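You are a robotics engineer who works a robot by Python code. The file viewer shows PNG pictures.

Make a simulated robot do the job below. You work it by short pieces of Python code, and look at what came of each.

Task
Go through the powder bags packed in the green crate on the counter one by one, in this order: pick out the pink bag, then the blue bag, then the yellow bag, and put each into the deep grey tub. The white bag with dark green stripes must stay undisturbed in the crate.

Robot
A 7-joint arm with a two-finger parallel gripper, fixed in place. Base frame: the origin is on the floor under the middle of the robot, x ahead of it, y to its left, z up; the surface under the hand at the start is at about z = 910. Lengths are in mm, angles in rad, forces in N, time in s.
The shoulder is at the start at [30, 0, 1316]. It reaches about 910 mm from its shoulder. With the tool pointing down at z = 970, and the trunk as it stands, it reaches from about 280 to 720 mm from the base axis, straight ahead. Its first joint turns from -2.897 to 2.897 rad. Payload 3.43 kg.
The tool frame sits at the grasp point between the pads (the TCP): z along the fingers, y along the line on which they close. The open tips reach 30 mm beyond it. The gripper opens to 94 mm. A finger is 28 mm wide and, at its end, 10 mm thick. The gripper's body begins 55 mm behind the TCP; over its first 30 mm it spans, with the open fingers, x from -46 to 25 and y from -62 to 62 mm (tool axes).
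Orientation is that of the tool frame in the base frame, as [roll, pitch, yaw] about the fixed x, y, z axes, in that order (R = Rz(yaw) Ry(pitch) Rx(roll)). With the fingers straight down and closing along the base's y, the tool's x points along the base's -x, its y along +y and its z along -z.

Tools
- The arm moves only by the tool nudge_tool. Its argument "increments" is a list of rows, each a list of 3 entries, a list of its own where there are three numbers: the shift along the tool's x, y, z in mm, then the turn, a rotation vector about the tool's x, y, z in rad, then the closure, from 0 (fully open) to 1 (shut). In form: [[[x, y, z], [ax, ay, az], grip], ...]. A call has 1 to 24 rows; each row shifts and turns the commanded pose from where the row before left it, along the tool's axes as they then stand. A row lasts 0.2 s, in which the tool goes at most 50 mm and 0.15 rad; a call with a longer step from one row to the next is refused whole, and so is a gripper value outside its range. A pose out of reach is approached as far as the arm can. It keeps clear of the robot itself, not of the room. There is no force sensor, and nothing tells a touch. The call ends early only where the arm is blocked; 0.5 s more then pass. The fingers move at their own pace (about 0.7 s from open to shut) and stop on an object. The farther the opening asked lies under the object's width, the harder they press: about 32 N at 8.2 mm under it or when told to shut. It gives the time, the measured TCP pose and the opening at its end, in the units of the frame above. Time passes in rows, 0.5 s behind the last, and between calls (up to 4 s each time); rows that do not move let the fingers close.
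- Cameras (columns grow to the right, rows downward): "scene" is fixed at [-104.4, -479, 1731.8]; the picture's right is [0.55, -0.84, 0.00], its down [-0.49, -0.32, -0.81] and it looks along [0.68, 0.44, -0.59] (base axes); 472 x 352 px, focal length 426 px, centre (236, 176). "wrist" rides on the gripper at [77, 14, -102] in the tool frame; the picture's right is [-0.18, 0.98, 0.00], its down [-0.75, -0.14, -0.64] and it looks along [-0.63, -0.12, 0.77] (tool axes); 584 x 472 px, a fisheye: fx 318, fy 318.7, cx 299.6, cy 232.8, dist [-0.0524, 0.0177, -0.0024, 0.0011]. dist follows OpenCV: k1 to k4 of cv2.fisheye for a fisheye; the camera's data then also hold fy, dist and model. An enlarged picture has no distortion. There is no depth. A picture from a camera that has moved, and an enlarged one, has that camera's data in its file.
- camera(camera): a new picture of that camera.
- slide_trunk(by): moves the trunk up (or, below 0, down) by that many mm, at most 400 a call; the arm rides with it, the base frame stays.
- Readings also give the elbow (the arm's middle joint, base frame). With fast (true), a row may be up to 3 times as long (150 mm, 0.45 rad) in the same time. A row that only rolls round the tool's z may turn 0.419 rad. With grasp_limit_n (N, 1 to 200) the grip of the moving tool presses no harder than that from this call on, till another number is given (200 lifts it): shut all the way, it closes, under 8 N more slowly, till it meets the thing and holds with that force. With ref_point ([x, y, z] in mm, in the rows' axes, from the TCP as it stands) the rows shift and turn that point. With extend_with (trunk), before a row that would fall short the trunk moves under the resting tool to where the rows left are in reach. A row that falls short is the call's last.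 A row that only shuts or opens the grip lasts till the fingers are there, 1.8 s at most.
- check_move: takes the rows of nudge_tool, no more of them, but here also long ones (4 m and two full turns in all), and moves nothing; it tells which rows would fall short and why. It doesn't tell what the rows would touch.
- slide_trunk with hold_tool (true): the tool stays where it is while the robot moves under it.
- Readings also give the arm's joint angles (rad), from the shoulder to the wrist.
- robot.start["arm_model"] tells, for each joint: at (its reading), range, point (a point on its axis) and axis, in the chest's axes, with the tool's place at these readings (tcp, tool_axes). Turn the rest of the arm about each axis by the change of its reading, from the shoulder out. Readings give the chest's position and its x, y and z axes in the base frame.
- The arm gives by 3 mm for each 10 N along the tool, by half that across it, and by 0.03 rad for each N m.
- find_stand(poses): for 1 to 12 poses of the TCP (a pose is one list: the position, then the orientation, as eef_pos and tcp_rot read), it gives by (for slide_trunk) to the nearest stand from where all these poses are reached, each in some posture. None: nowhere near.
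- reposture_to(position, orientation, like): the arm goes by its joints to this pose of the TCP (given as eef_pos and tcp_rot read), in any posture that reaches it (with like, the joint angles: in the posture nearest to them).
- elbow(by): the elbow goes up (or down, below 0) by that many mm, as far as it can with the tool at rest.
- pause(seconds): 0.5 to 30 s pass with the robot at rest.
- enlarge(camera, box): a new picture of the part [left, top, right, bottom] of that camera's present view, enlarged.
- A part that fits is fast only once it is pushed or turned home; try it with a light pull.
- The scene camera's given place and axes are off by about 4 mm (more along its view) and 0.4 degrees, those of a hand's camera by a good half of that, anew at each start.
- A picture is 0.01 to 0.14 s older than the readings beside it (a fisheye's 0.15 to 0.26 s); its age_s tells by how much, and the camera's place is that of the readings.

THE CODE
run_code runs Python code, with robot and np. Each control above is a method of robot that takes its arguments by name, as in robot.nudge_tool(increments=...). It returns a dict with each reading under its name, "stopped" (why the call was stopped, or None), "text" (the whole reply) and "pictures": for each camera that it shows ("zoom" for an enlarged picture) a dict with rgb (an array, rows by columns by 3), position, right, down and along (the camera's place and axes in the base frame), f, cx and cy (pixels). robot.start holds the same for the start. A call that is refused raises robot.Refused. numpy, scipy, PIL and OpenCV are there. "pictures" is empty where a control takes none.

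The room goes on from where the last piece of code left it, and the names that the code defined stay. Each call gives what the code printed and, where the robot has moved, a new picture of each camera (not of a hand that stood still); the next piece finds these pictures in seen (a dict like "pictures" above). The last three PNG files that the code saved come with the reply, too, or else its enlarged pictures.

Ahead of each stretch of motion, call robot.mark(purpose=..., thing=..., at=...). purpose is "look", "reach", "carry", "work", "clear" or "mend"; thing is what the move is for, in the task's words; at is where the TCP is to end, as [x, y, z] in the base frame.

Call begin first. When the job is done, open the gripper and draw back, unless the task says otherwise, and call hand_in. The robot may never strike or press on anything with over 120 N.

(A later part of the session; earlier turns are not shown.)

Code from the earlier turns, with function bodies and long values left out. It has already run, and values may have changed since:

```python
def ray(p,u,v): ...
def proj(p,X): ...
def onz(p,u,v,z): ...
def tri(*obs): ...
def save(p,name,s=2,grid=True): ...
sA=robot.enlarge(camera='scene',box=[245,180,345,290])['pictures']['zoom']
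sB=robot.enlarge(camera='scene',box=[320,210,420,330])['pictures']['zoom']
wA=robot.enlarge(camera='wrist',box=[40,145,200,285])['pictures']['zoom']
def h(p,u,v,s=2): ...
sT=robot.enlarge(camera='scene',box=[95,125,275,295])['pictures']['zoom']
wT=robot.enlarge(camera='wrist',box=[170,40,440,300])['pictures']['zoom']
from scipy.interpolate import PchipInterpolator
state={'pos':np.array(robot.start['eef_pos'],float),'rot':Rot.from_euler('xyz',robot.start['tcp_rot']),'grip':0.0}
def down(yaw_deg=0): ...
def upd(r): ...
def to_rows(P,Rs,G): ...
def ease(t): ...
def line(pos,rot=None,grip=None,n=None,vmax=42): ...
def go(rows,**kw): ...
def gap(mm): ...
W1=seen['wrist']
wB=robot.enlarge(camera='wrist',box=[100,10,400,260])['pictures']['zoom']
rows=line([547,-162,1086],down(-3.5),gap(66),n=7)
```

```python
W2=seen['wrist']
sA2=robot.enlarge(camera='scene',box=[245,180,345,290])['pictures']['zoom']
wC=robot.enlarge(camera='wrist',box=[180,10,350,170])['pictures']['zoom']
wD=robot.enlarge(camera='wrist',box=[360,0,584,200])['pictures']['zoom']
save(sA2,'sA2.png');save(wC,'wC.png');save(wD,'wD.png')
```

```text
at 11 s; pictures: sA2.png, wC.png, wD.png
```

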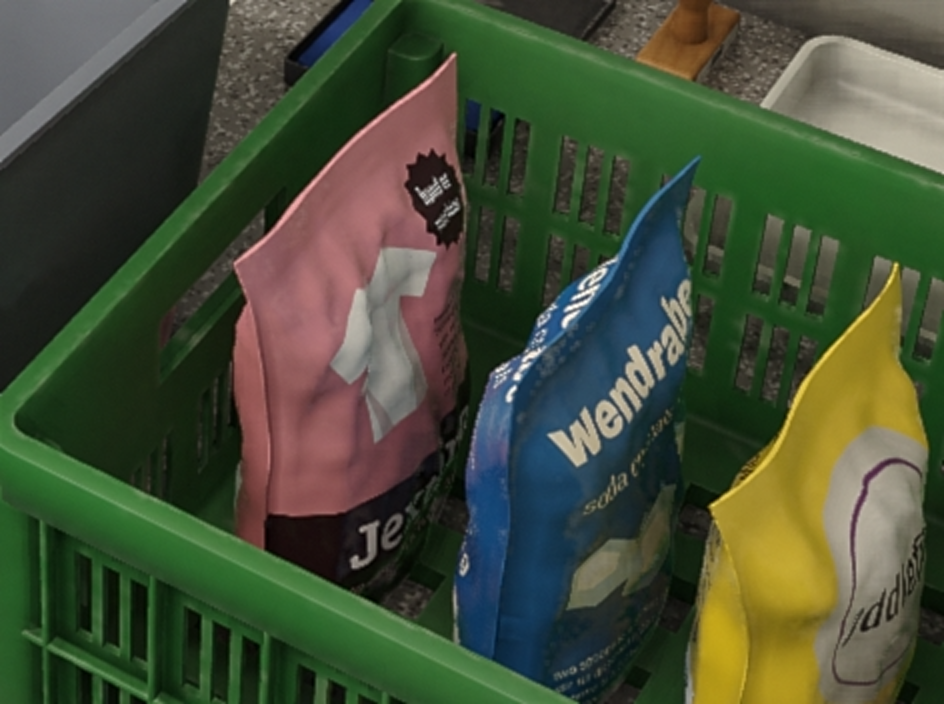

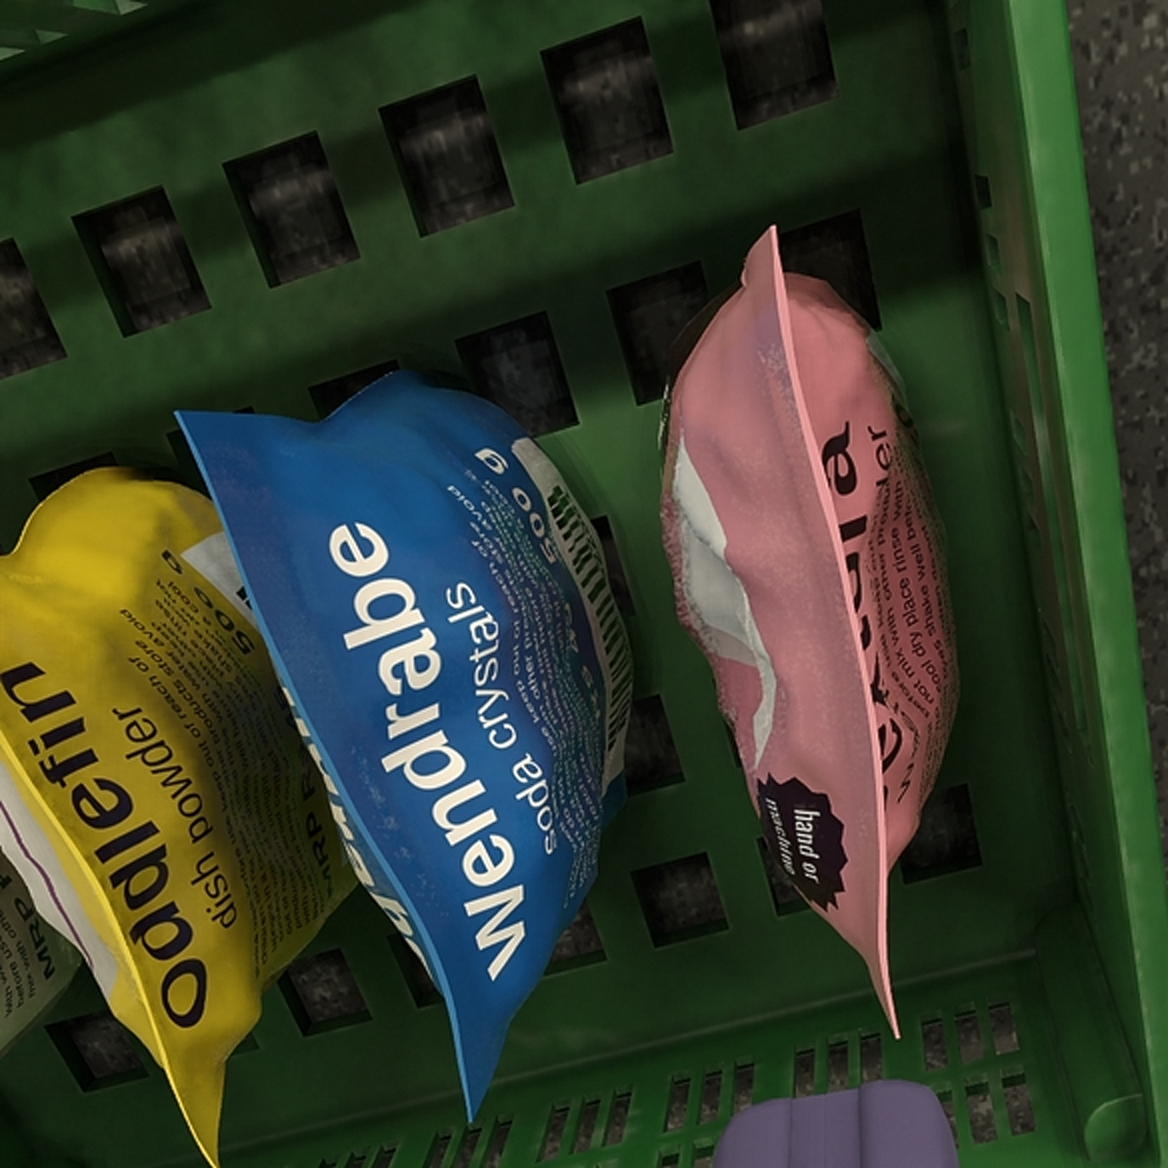

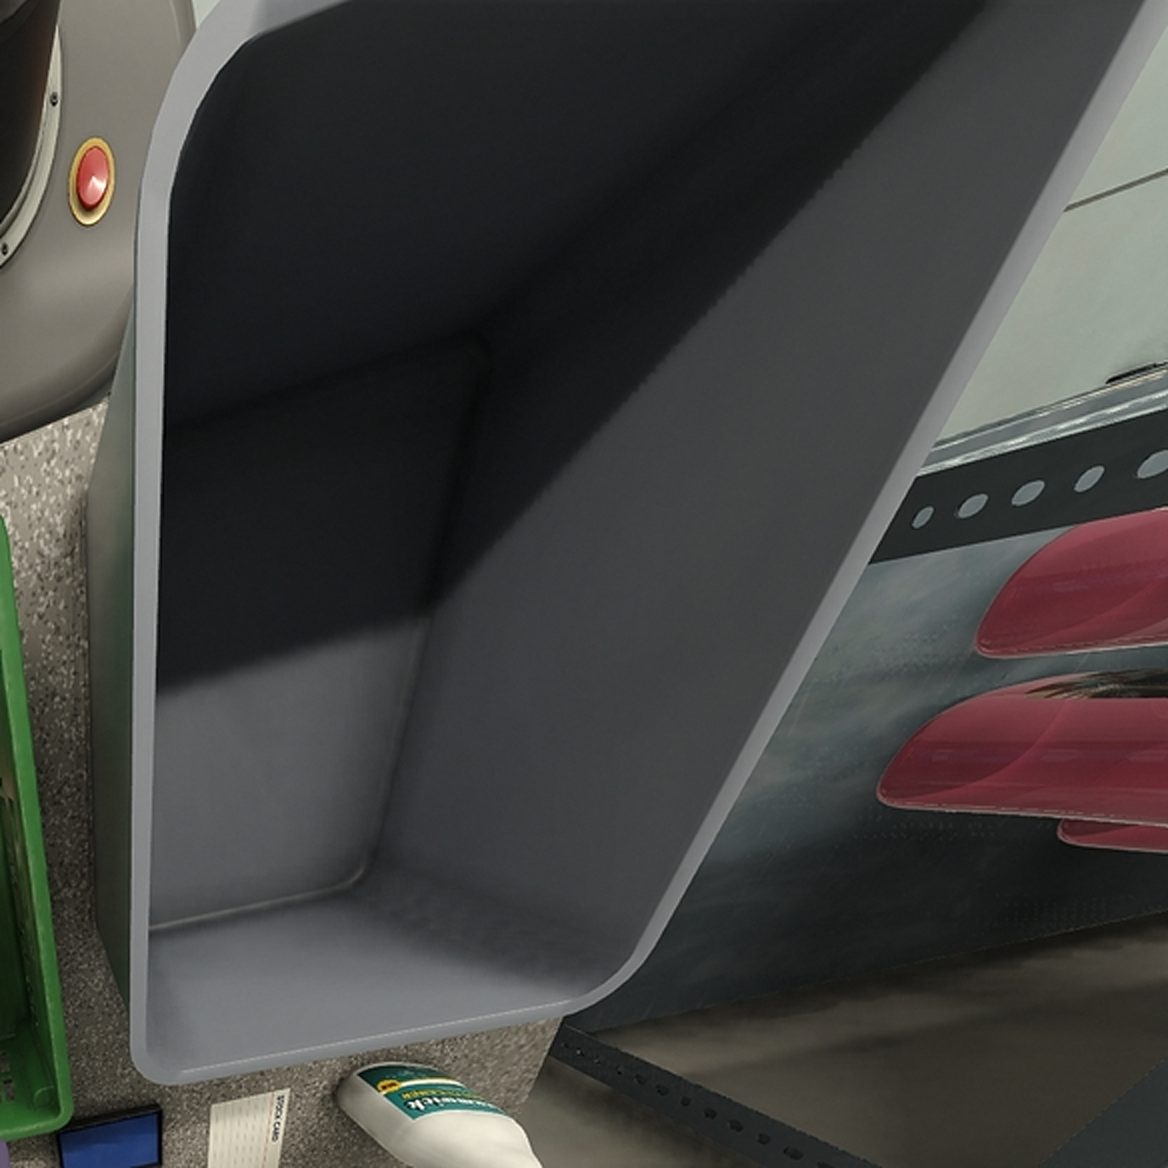

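```python
print(W2['position'])
print('pink near',tri(h(sA2,235,263),h(wC,773,226)))
print('pink far',tri(h(sA2,455,53),h(wC,898,1038)))
print('blue near',tri(h(sA2,512,398),h(wC,175,411)))
print('blue far',tri(h(sA2,700,156),h(wC,470,1123)))
print('shirt top-left',tri(h(sA2,382,249),h(wC,757,655)),'shirt sleeve',tri(h(sA2,434,252),h(wC,757,765)))
print('shirt near sleeve',tri(h(sA2,330,366),h(wC,680,440)))
for z in (1060,1030,1000,960):
    print(z,[onz(*h(wC,*q),z).round() for q in [(662,450),(665,560),(700,650),(740,760),(940,540),(958,660),(940,780)]])
print('seam',[onz(*h(wC,*q),1127).round() for q in [(773,226),(800,400),(830,550),(865,700),(885,850),(898,1038)]])
print('blue seam',[onz(*h(wC,*q),1122).round() for q in [(175,411),(235,570),(300,720),(360,840),(430,960),(470,1123)]])
for z in (1040,1000,960,930):
    print('blue left',z,[onz(*h(wC,*q),z).round() for q in [(600,560),(632,670),(620,800)]])
print('crate rim inner',[onz(*h(wC,*q),1082).round() for q in [(1000,100),(1065,560),(1140,1000)]])
print('tub floor',[onz(*h(wD,*q),915).round() for q in [(165,430),(480,340),(362,878),(152,928)]])
print('tub floor corner',tri(h(wD,360,880),h(wT,772,695),h(sT,505,323)))
```

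```text
[ 473.3 -142.5 1441.2]
pink near (array([ 480.4, -151.5, 1126.1]), [1.1, 1.1])
pink far (array([ 613.7, -162.1, 1131.5]), [0.0, 0.0])
blue near (array([ 478.9, -254.3, 1122.4]), [2.0, 2.0])
blue far (array([ 612.3, -256.9, 1127.6]), [0.6, 0.6])
shirt top-left (array([ 544.6, -173.4, 1095.1]), [0.9, 0.9]) shirt sleeve (array([ 569.1, -181.4, 1079. ]), [0.1, 0.1])
shirt near sleeve (array([ 507.6, -177.7, 1071.6]), [3.4, 3.4])
1060 [array([ 511., -186., 1060.]), array([ 530., -191., 1060.]), array([ 548., -189., 1060.]), array([ 572., -187., 1060.]), array([ 541., -134., 1060.]), array([ 564., -135., 1060.]), array([ 588., -144., 1060.])]
1030 [array([ 514., -189., 1030.]), array([ 535., -195., 1030.]), array([ 554., -193., 1030.]), array([ 580., -190., 1030.]), array([ 546., -134., 1030.]), array([ 571., -134., 1030.]), array([ 597., -144., 1030.])]
1000 [array([ 517., -193., 1000.]), array([ 539., -199., 1000.]), array([ 560., -196., 1000.]), array([ 588., -194., 1000.]), array([ 551., -133., 1000.]), array([ 578., -134., 1000.]), array([ 606., -144., 1000.])]
960 [array([ 521., -197.,  960.]), array([ 545., -204.,  960.]), array([ 568., -201.,  960.]), array([ 598., -199.,  960.]), array([ 558., -132.,  960.]), array([ 588., -133.,  960.]), array([ 618., -144.,  960.])]
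seam [array([ 481., -152., 1127.]), array([ 504., -154., 1127.]), array([ 526., -155., 1127.]), array([ 550., -154., 1127.]), array([ 578., -156., 1127.]), array([ 616., -162., 1127.])]
blue seam [array([ 480., -256., 1122.]), array([ 504., -257., 1122.]), array([ 529., -257., 1122.]), array([ 552., -256., 1122.]), array([ 578., -252., 1122.]), array([ 614., -258., 1122.])]
blue left 1040 [array([ 530., -208., 1040.]), array([ 553., -208., 1040.]), array([ 579., -220., 1040.])]
blue left 1000 [array([ 535., -214., 1000.]), array([ 560., -214., 1000.]), array([ 590., -228., 1000.])]
blue left 960 [array([ 541., -221.,  960.]), array([ 568., -221.,  960.]), array([ 600., -235.,  960.])]
blue left 930 [array([ 545., -226.,  930.]), array([ 574., -226.,  930.]), array([ 608., -241.,  930.])]
crate rim inner [array([ 475., -112., 1082.]), array([ 546., -111., 1082.]), array([ 641., -108., 1082.])]
tub floor [array([376.,  11., 915.]), array([387., 170., 915.]), array([634., 163., 915.]), array([631.,   1., 915.])]
tub floor corner (array([630.5, 154.6, 929.8]), [1.2, 1.3, 1.3])
at 11 s; pictures: none, as the robot has not moved
```

```python
robot.mark(purpose='mend',thing='pink bag',at=[547,-164,1066])
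rows=line([547,-164,1066],down(-3.5),gap(72),n=12)
r=go(rows,grasp_limit_n=200)
zs=robot.enlarge(camera='scene',box=[235,170,335,290])['pictures']['zoom']
save(zs,'a.png');save(r['pictures']['wrist'],'b.png')
```

```text
{'clock': 13.9, 'eef_pos': [545.5, -164.9, 1066.4], 'tcp_rot': [3.139, -0.002, 3.079], 'finger_gap': 72.2, 'joint angles': [0.26, 0.894, -0.07, 1.592, 0.091, 0.661, -0.316], 'stopped': None}
Traceback (most recent call last):
  File "code12", line 5, in <module>
    save(zs,'a.png');save(r['pictures']['wrist'],'b.png')
                          ~~~~~~~~~~~~~^^^^^^^^^
KeyError: 'wrist'
at 14 s; pictures: scene, wrist, a.png
```

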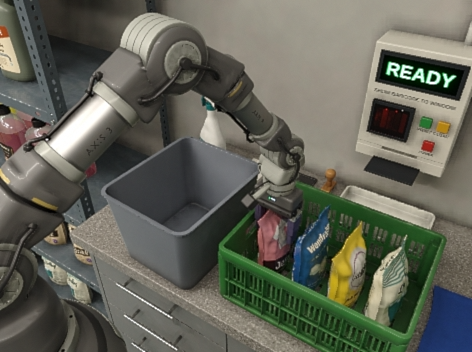

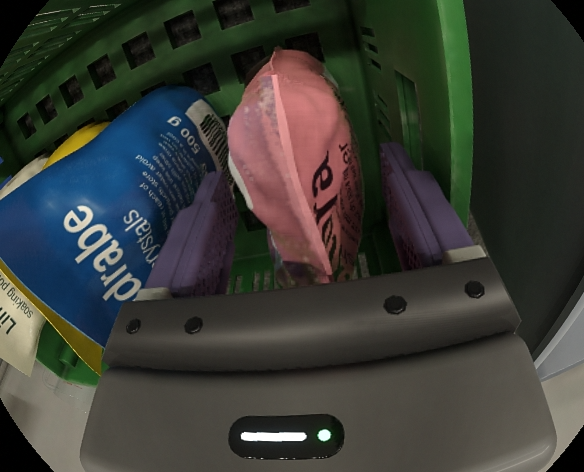

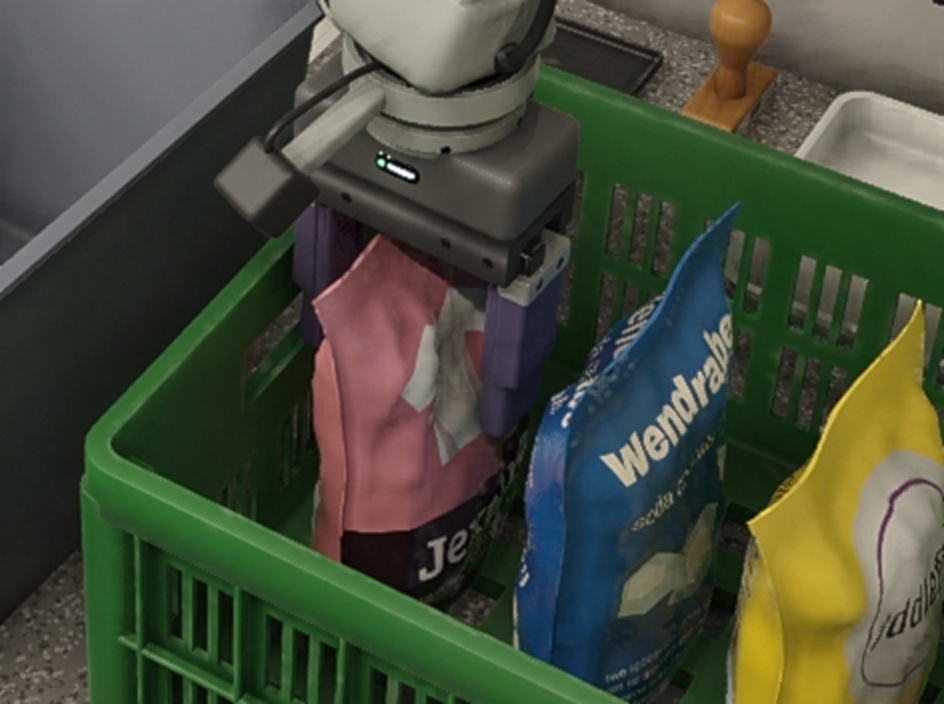

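```python
r=go([[[0,0,0],[0,0,0],1.0]])
zs=robot.enlarge(camera='scene',box=[235,170,335,290])['pictures']['zoom']
save(zs,'a.png')
rr=robot.camera(camera='wrist');print(rr.get('finger_gap'),rr.get('clock'));save(rr['pictures']['wrist'],'b.png')
```

```text
{'clock': 17.1, 'eef_pos': [545.5, -164.5, 1065.5], 'tcp_rot': [3.137, -0.003, 3.083], 'finger_gap': 27.7, 'joint angles': [0.264, 0.894, -0.068, 1.593, 0.091, 0.661, -0.319], 'stopped': None}
None None
at 18 s; pictures: scene, wrist, a.png, b.png
```

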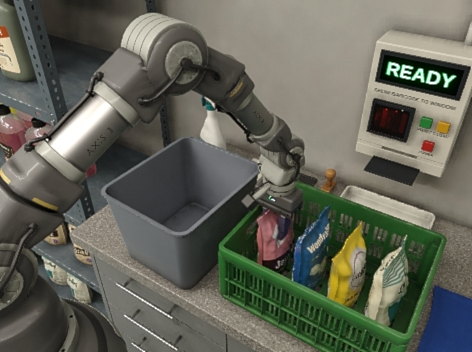

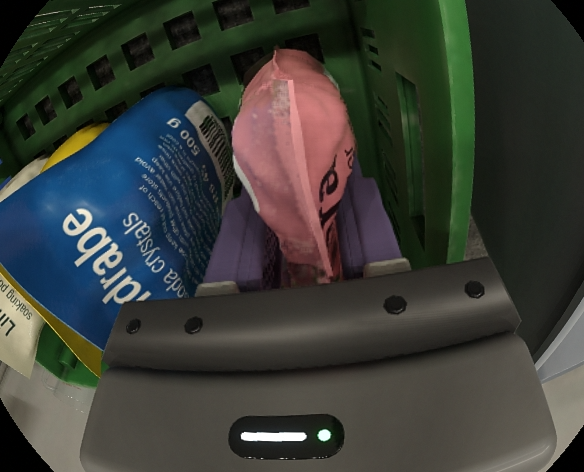

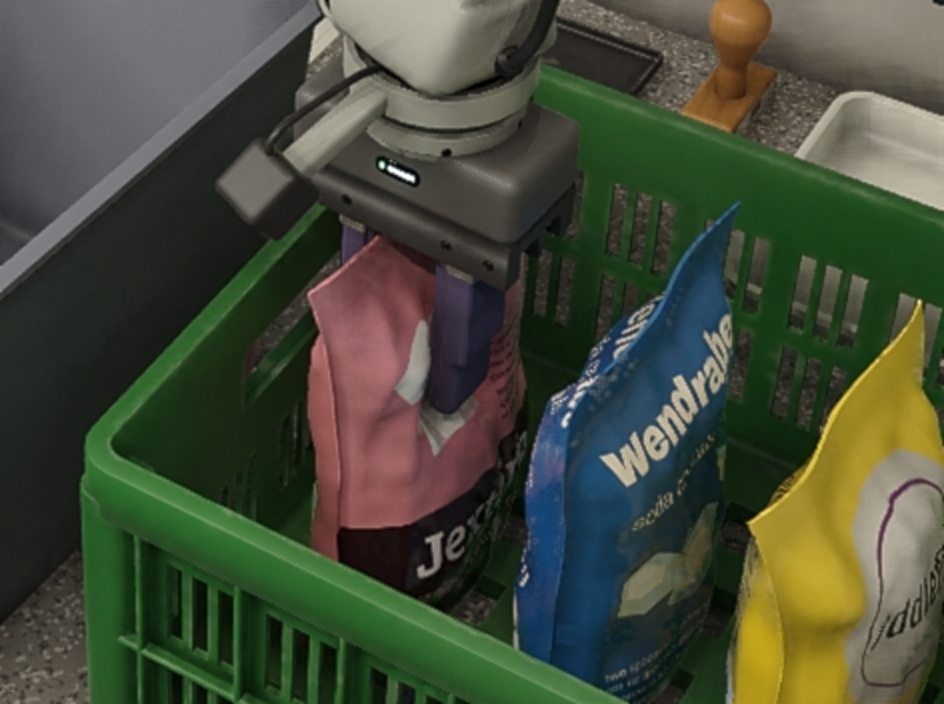

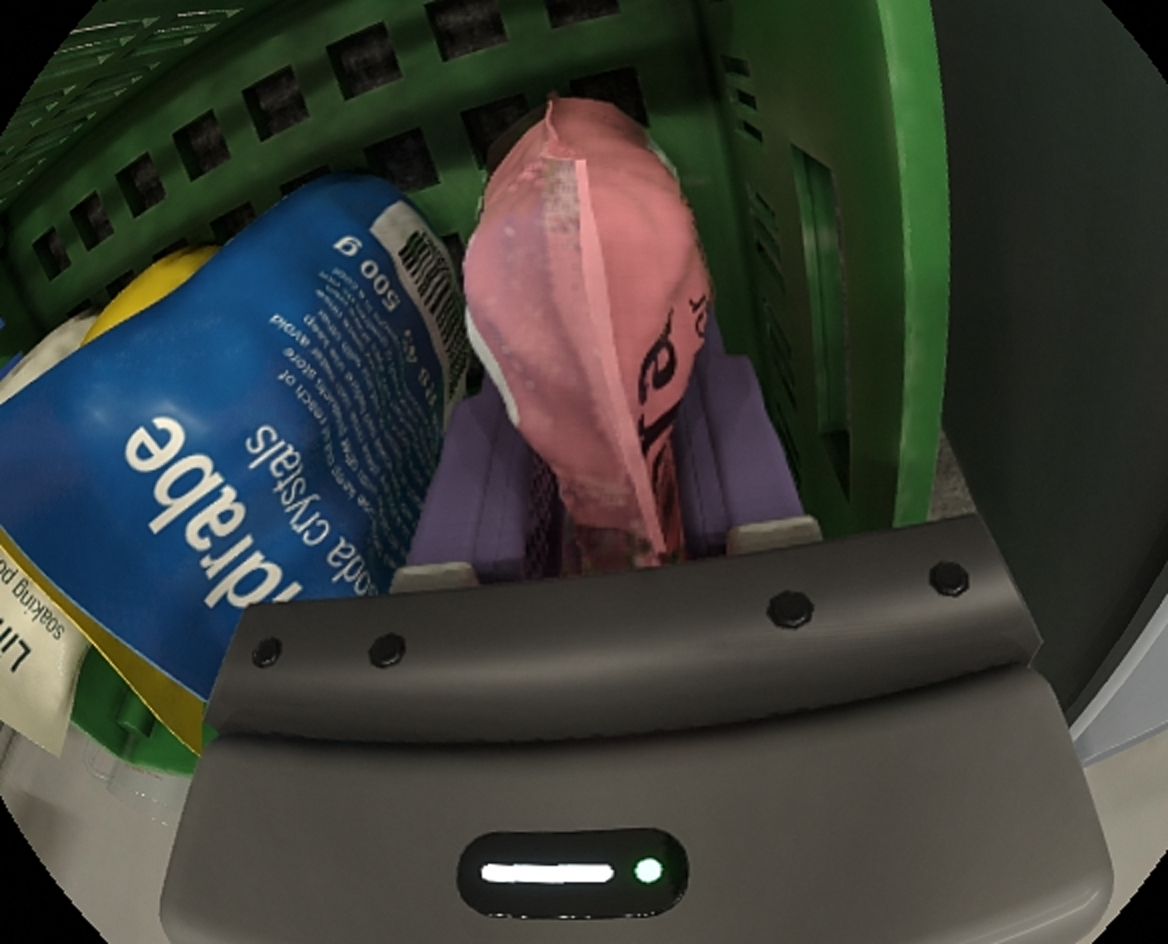

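```python
robot.mark(purpose='carry',thing='pink bag',at=[545.5,-164,1096])
r=go(line([545.5,-164,1096],n=6))
zs=robot.enlarge(camera='scene',box=[235,170,335,290])['pictures']['zoom']
save(zs,'a.png')
rr=robot.camera(camera='wrist');save(rr['pictures']['wrist'],'b.png')
```

```text
{'clock': 20.0, 'eef_pos': [546.1, -164.0, 1095.8], 'tcp_rot': [3.139, -0.005, 3.083], 'finger_gap': 27.4, 'joint angles': [0.26, 0.834, -0.072, 1.6, 0.086, 0.716, -0.314], 'stopped': None}
at 21 s; pictures: scene, wrist, a.png, b.png
```

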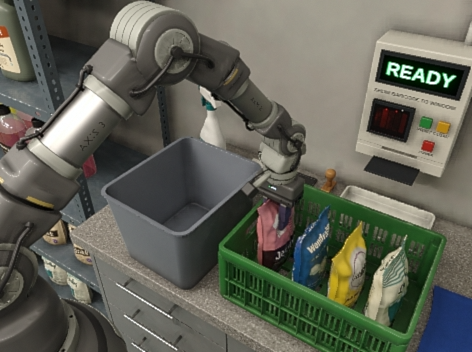

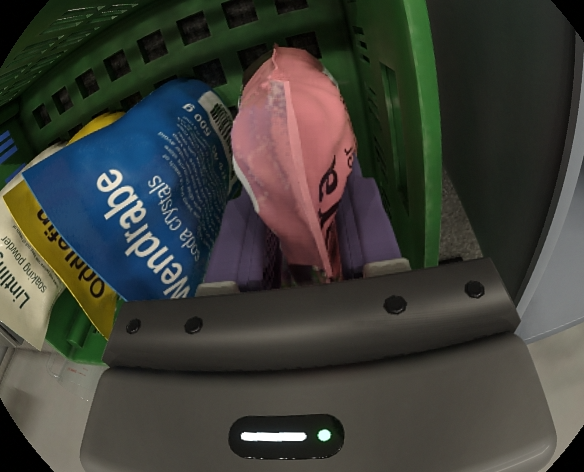

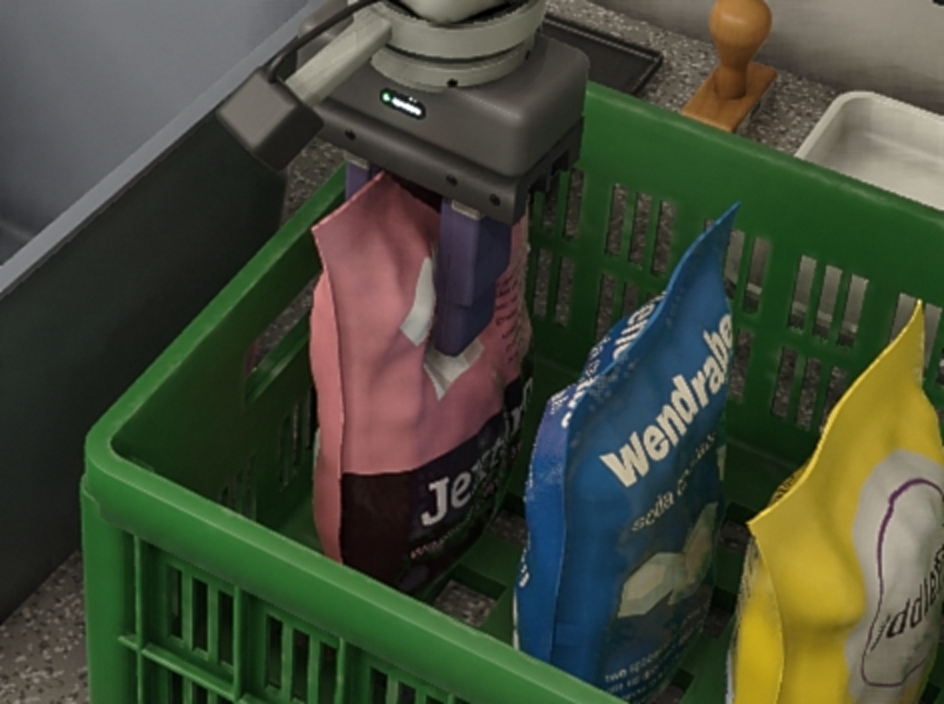

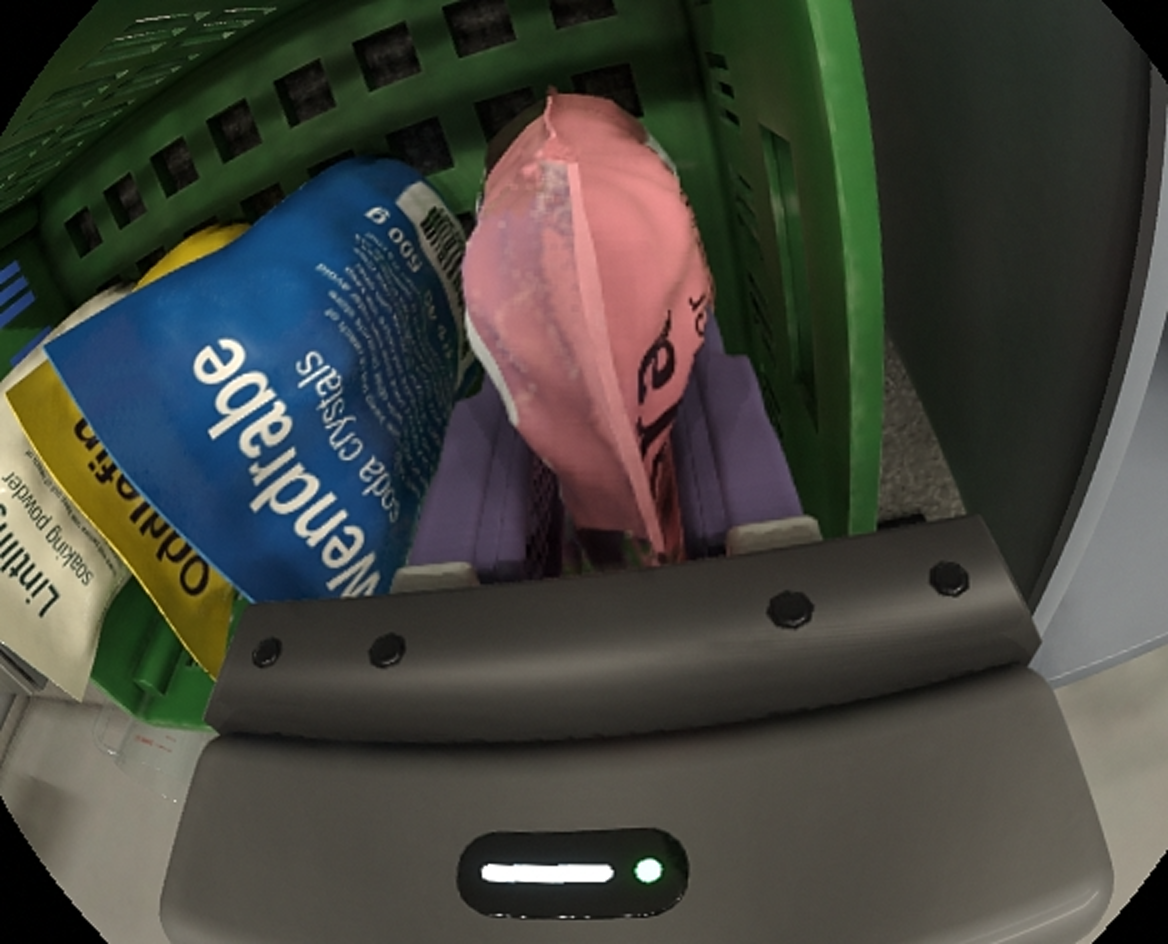

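```python
print('near',[onz(*h(wT,*q),1131).round() for q in [(250,314),(550,263),(850,214)]])
print('right',[onz(*h(wT,*q),1131).round() for q in [(150,450),(225,680),(320,920)]])
print('left',[onz(*h(wT,*q),1131).round() for q in [(973,320),(955,520),(925,850)]])
print('far',[onz(*h(wT,*q),1131).round() for q in [(430,1018),(650,995),(850,976)]])
print('wD right',[onz(*h(wD,*q),1131).round() for q in [(168,250),(158,650),(148,1000)]])
print('wD far',[onz(*h(wD,*q),1131).round() for q in [(200,1070),(380,1036),(550,1003)]])
print('wD left',[onz(*h(wD,*q),1131).round() for q in [(1100,60),(870,540),(660,900)]])
print('sT far',[onz(*h(sT,*q),1131).round() for q in [(530,67),(640,112),(750,157)]])
print('sT left',[onz(*h(sT,*q),1131).round() for q in [(170,245),(310,158),(450,70)]])
```

```text
near [array([ 356.,   -5., 1131.]), array([ 359.,   80., 1131.]), array([ 362.,  160., 1131.])]
right [array([ 385.,  -48., 1131.]), array([ 464.,  -56., 1131.]), array([ 578.,  -60., 1131.])]
left [array([ 395.,  193., 1131.]), array([ 452.,  191., 1131.]), array([ 586.,  186., 1131.])]
far [array([ 644.,  -30., 1131.]), array([ 648.,   69., 1131.]), array([ 652.,  156., 1131.])]
wD right [array([ 384.,  -51., 1131.]), array([ 467.,  -55., 1131.]), array([ 601.,  -60., 1131.])]
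wD far [array([ 649.,  -32., 1131.]), array([ 653.,   64., 1131.]), array([ 655.,  148., 1131.])]
wD left [array([ 415.,  184., 1131.]), array([ 500.,  189., 1131.]), array([ 613.,  178., 1131.])]
sT far [array([ 661.,  143., 1131.]), array([ 656.,   53., 1131.]), array([ 652.,  -30., 1131.])]
sT left [array([ 398.,  196., 1131.]), array([ 505.,  190., 1131.]), array([ 630.,  184., 1131.])]
at 21 s; pictures: none, as the robot has not moved
```

```python
def yaw_now():
    return np.degrees((state['rot']*down(0).inv()).as_rotvec()[2])
def keyed(keys,grip=None):
    # keys: (row index, x,y,z,yaw[,grip]); the start is the present pose
    g0=state['grip']
    K=[[0,*state['pos'],yaw_now(),g0]]+[list(k)+([g0] if len(k)==5 else []) for k in keys]
    K=np.array(K,float)
    K=np.vstack([[-1,*K[0,1:]],K,[K[-1,0]+1,*K[-1,1:]]])
    f=PchipInterpolator(K[:,0],K[:,1:])
    V=f(np.arange(1,int(K[-2,0])+1))
    rows=to_rows(V[:,:3],[down(y) for y in V[:,3]],np.clip(V[:,4],0,1))
    print('max step',max(np.linalg.norm(r[0]) for r in rows).round(1),max(np.linalg.norm(r[1]) for r in rows).round(3))
    return rows,V
rows,V=keyed([(2,546,-164,1125,-3.4),(5,546,-163,1225,-3.4),(8,547,-156,1303,-3.4),(10,550,-132,1322,5),(14,560,-60,1326,36),(19,575,38,1320,75),(22,580,64,1300,87.7)])
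print(V.round(0))
print(robot.check_move(increments=rows)['text'])
```

```text
max step 37.3 0.15
[[ 5.460e+02 -1.640e+02  1.105e+03 -3.000e+00  1.000e+00]
 [ 5.460e+02 -1.640e+02  1.125e+03 -3.000e+00  1.000e+00]
 [ 5.460e+02 -1.640e+02  1.153e+03 -3.000e+00  1.000e+00]
 [ 5.460e+02 -1.640e+02  1.190e+03 -3.000e+00  1.000e+00]
 [ 5.460e+02 -1.630e+02  1.225e+03 -3.000e+00  1.000e+00]
 [ 5.460e+02 -1.620e+02  1.255e+03 -3.000e+00  1.000e+00]
 [ 5.460e+02 -1.600e+02  1.283e+03 -3.000e+00  1.000e+00]
 [ 5.470e+02 -1.560e+02  1.303e+03 -3.000e+00  1.000e+00]
 [ 5.480e+02 -1.460e+02  1.315e+03 -1.000e+00  1.000e+00]
 [ 5.500e+02 -1.320e+02  1.322e+03  5.000e+00  1.000e+00]
 [ 5.520e+02 -1.160e+02  1.324e+03  1.100e+01  1.000e+00]
 [ 5.550e+02 -9.800e+01  1.325e+03  1.900e+01  1.000e+00]
 [ 5.570e+02 -7.900e+01  1.326e+03  2.800e+01  1.000e+00]
 [ 5.600e+02 -6.000e+01  1.326e+03  3.600e+01  1.000e+00]
 [ 5.630e+02 -4.000e+01  1.326e+03  4.400e+01  1.000e+00]
 [ 5.660e+02 -1.800e+01  1.325e+03  5.300e+01  1.000e+00]
 [ 5.700e+02  4.000e+00  1.324e+03  6.100e+01  1.000e+00]
 [ 5.730e+02  2.300e+01  1.322e+03  6.900e+01  1.000e+00]
 [ 5.750e+02  3.800e+01  1.320e+03  7.500e+01  1.000e+00]
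 [ 5.770e+02  5.000e+01  1.314e+03  8.100e+01  1.000e+00]
 [ 5.790e+02  6.000e+01  1.305e+03  8.600e+01  1.000e+00]
 [ 5.800e+02  6.400e+01  1.300e+03  8.800e+01  1.000e+00]]
every row is in reach
at 22 s; pictures: scene, wrist
```

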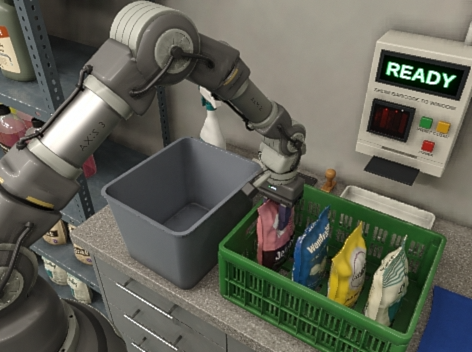

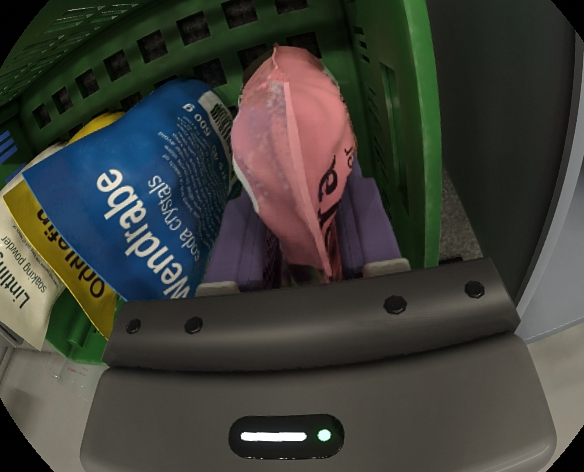

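```python
rows,V=keyed([(2,546,-164,1125,-3.4),(5,546,-163,1225,-3.4),(8,547,-156,1303,-3.4),(10,550,-132,1322,6),(14,560,-60,1326,35),(19,574,32,1321,71),(23,580,64,1300,87.7)])
robot.mark(purpose='carry',thing='pink bag',at=[580,64,1300])
r=go(rows)
zs=robot.enlarge(camera='scene',box=[110,60,310,260])['pictures']['zoom'];save(zs,'a.png')
```

```text
max step 37.3 0.137
{'clock': 27.3, 'eef_pos': [579.5, 65.2, 1299.1], 'tcp_rot': [-3.135, -0.004, -1.615], 'finger_gap': 27.2, 'joint angles': [0.066, 0.583, 0.286, 1.403, -0.175, 1.173, -1.285], 'stopped': None}
at 27 s; pictures: scene, wrist, a.png
```

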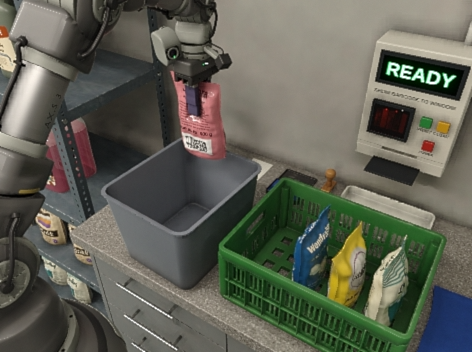

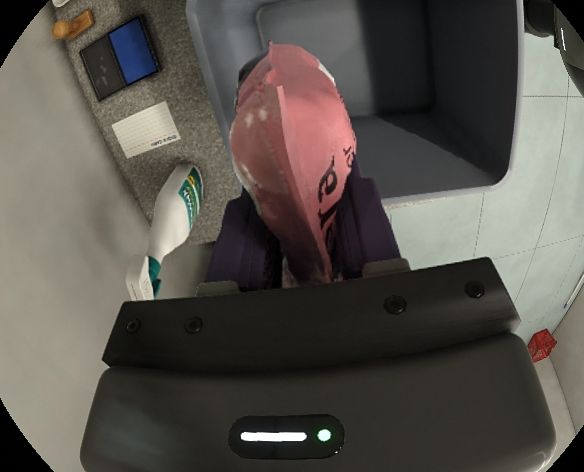

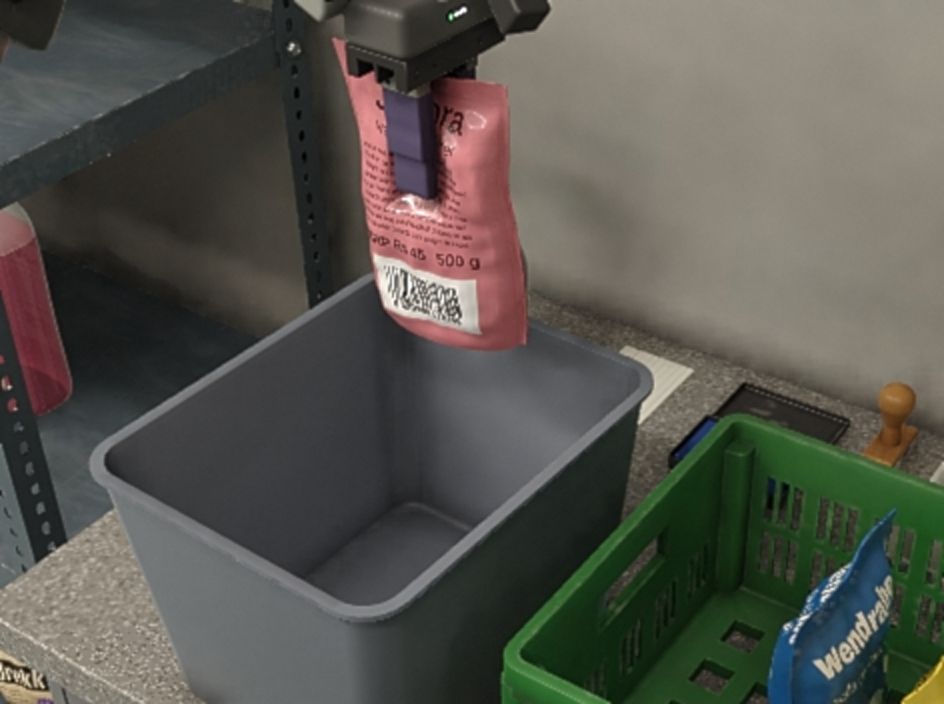

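```python
W3=seen['wrist']
def onx(p,u,v,x):
    o,d=ray(p,u,v); return o+d*(x-o[0])/d[0]
print('far rim',[onz(W3,*q,1131).round() for q in [(197,20),(207,70),(222,125)]])
print('near rim',[onz(W3,*q,1131).round() for q in [(517,30),(516,100),(510,160)]])
print('left rim',[onz(W3,*q,1131).round() for q in [(400,196),(480,186)]])
print('floor',[onz(W3,*q,915).round() for q in [(259,12),(266,45),(434,100)]])
print('bag corner',onx(*h(zs,526,343),580).round(),onx(*h(zs,507,86),575).round(),onx(*h(zs,334,38),575).round(),onx(*h(zs,430,340),560).round())
# crate floor height from a hole corner
print('hole',tri(h(wB,806,156),h(wC,836,92)))
print('hole',tri(h(wB,822,262),h(wC,836,92)), tri(h(wB,700,300),h(wC,673,152)))
```

```text
far rim [array([ 646.,  -34., 1131.]), array([ 651.,   14., 1131.]), array([ 655.,   68., 1131.])]
near rim [array([ 360.,   13., 1131.]), array([ 362.,   87., 1131.]), array([ 364.,  158., 1131.])]
left rim [array([ 500.,  183., 1131.]), array([ 403.,  187., 1131.])]
floor [array([621., -33., 915.]), array([624.,  22., 915.]), array([377., 156., 915.])]
bag corner [5.800e+02 1.000e+00 1.176e+03] [ 575.    8. 1360.] [ 575.  142. 1360.] [ 560.   67. 1165.]
hole (array([ 469.7, -139.9, 1220. ]), [0.3, 0.3])
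hole (array([ 463.9, -137.1,  839.7]), [1.0, 1.0]) (array([ 466.7, -177.6,  949.6]), [0.5, 0.5])
at 27 s; pictures: none, as the robot has not moved
```

```python
robot.mark(purpose='carry',thing='pink bag',at=[579,61,1062])
rows,V=keyed([(2,579,63,1270,87.7),(6,579,61,1135,87.7),(9,579,61,1075,87.7),(12,579,61,1062,87.7)])
r=go(rows)
zs=robot.enlarge(camera='scene',box=[110,90,280,260])['pictures']['zoom'];save(zs,'a.png')
```

```text
max step 38.8 0.008
{'clock': 30.1, 'eef_pos': [577.3, 60.9, 1062.3], 'tcp_rot': [3.139, -0.002, -1.606], 'finger_gap': 27.2, 'joint angles': [0.021, 0.927, 0.195, 1.548, -0.248, 0.693, -1.246], 'stopped': None}
at 30 s; pictures: scene, wrist, a.png
```

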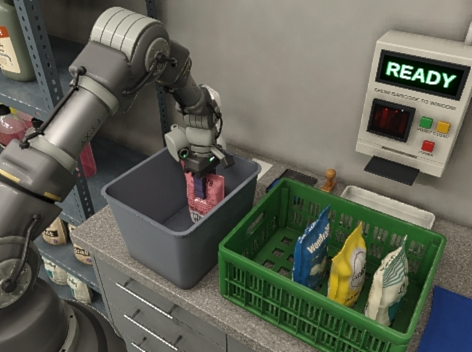

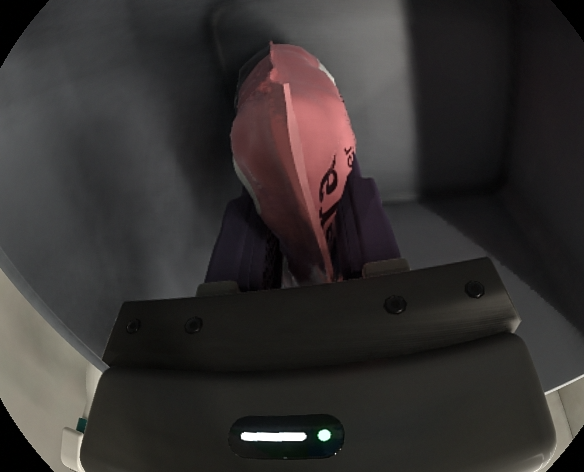

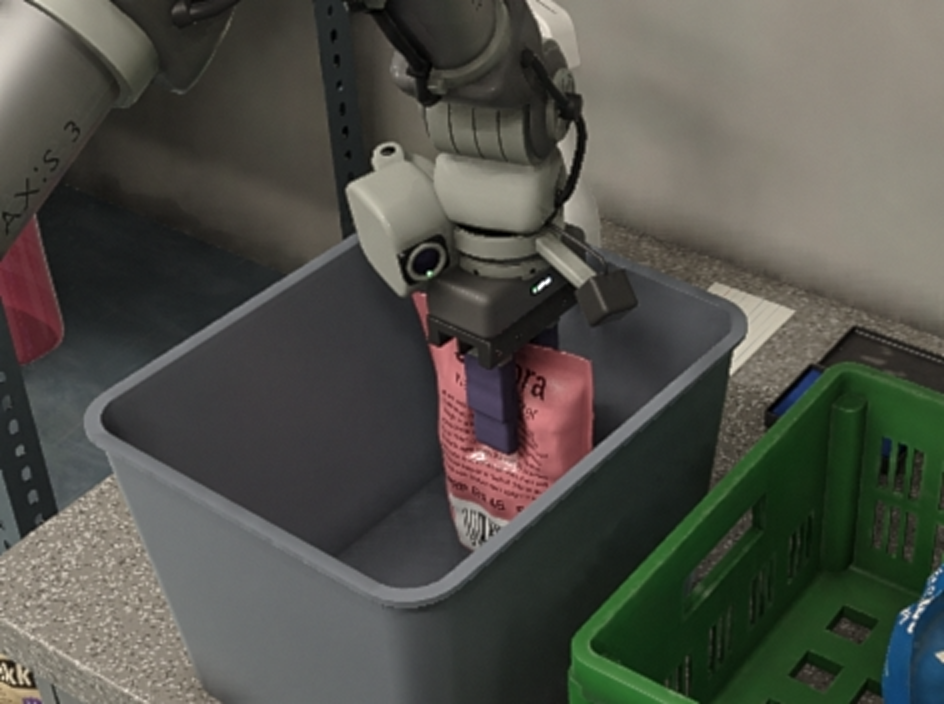

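```python
zb=robot.enlarge(camera='scene',box=[170,180,240,240])['pictures']['zoom']
im=np.clip((zb['rgb']/255.)**0.6*255,0,255).astype(np.uint8);save({'rgb':im},'a.png')
for x in (550,565,580): print(onx(*h(zs,465,545),x).round())
wb=robot.enlarge(camera='wrist',box=[190,0,400,200])['pictures']['zoom']
im=np.clip((wb['rgb']/255.)**0.6*255,0,255).astype(np.uint8);save({'rgb':im},'b.png',1)
```

```text
[550.  89. 952.]
[565. 102. 934.]
[580. 115. 916.]
at 30 s; pictures: a.png, b.png
```

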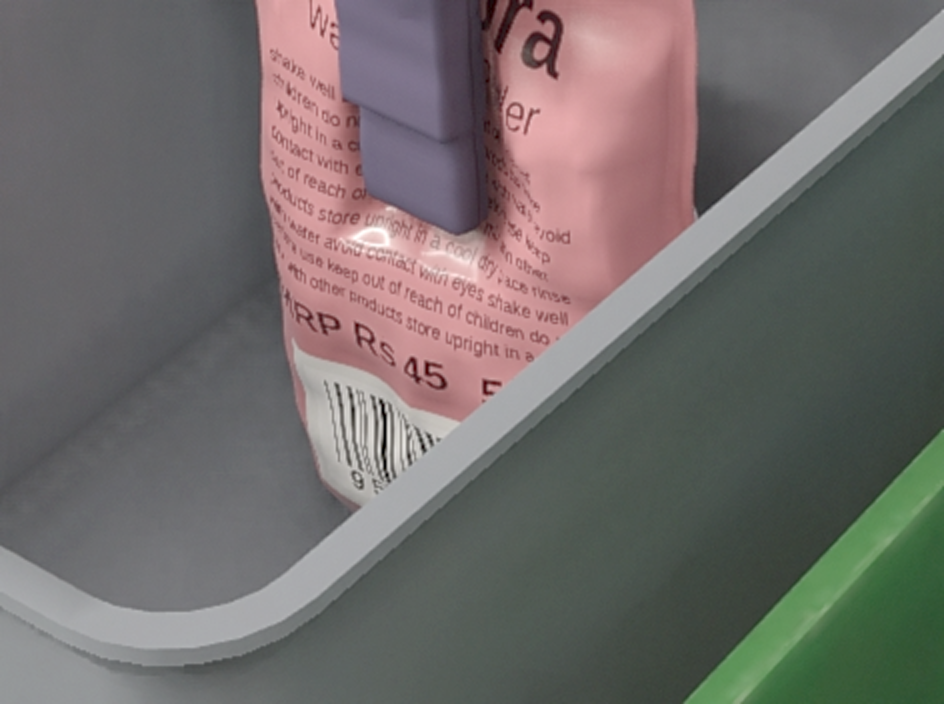

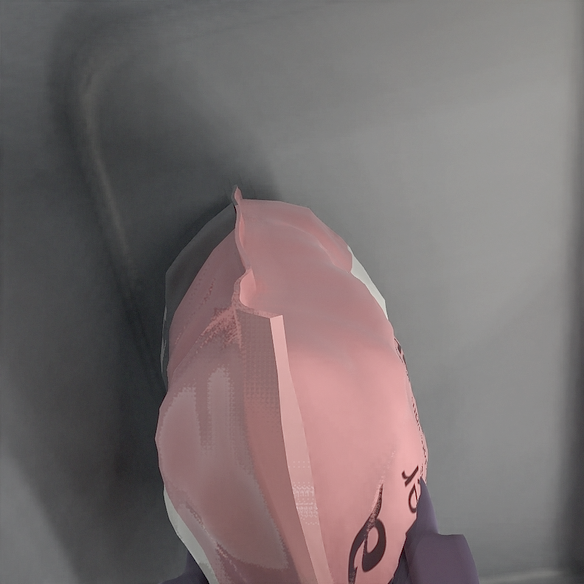

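```python
robot.mark(purpose='clear',thing='pink bag',at=[578,61,1190])
rows=[[[0,0,0],[0,0,0],gap(g)] for g in (28,38,50,62,70)]+[[[0,0,0],[0,0,0],gap(70)]]*2
p0=state['pos'].copy()
rows+=line([577.5,61,1190],grip=gap(70),n=6)
r=go(rows)
zs=robot.enlarge(camera='scene',box=[110,90,280,260])['pictures']['zoom'];save(zs,'a.png')
```

```text
{'clock': 34.1, 'eef_pos': [578.7, 63.1, 1190.1], 'tcp_rot': [3.141, -0.002, -1.606], 'finger_gap': 70.4, 'joint angles': [0.056, 0.71, 0.25, 1.527, -0.204, 0.932, -1.276], 'stopped': None}
at 34 s; pictures: scene, wrist, a.png
```

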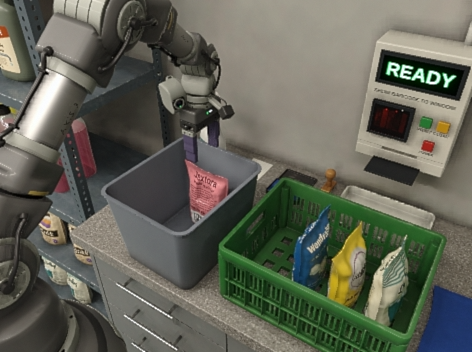

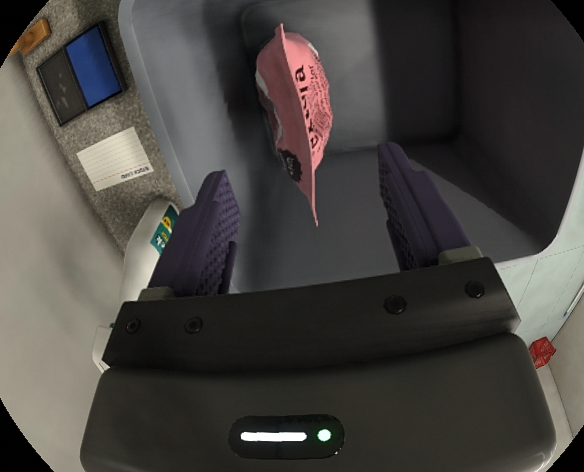

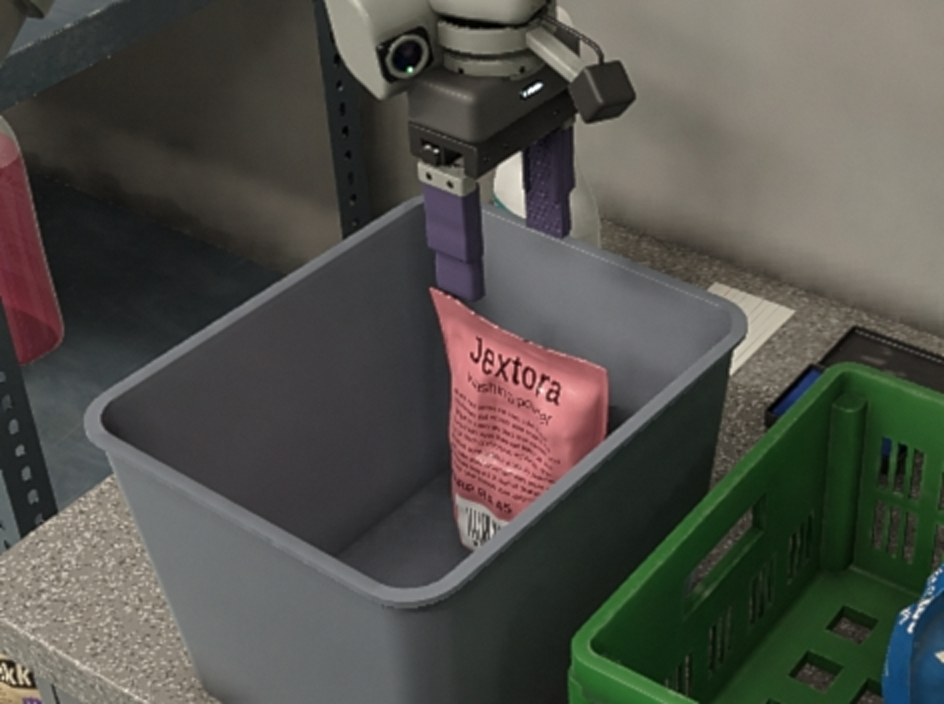

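```python
W4=seen['wrist']
print('pink top',tri(h(zs,607,369),(W4,281,24)),tri(h(zs,430,289),(W4,317,226)))
print('pink near face',[onz(W4,*q,980).round() for q in [(318,55),(332,110),(326,150)]])
rows,V=keyed([(3,575,30,1200,74),(8,562,-100,1205,40),(13,549,-228,1197,8),(16,546,-254,1188,-1)])
robot.mark(purpose='reach',thing='blue bag',at=[546,-254,1188])
r=go(rows)
W5=robot.camera(camera='wrist')['pictures']['wrist']
wE=robot.enlarge(camera='wrist',box=[130,10,400,260])['pictures']['zoom'];save(wE,'a.png')
```

```text
pink top (array([ 571.6,  -12.7, 1123.3]), [1.7, 1.7]) (array([ 580.5,  124.3, 1120.5]), [3.6, 3.6])
pink near face [array([554.,  27., 980.]), array([552.,  87., 980.]), array([566., 131., 980.])]
max step 30.0 0.126
{'clock': 37.9, 'eef_pos': [544.9, -257.1, 1187.6], 'tcp_rot': [3.139, -0.001, 3.12], 'finger_gap': 70.4, 'joint angles': [0.384, 0.763, -0.126, 1.415, 0.108, 0.974, -0.517], 'stopped': None}
at 38 s; pictures: scene, wrist, a.png
```

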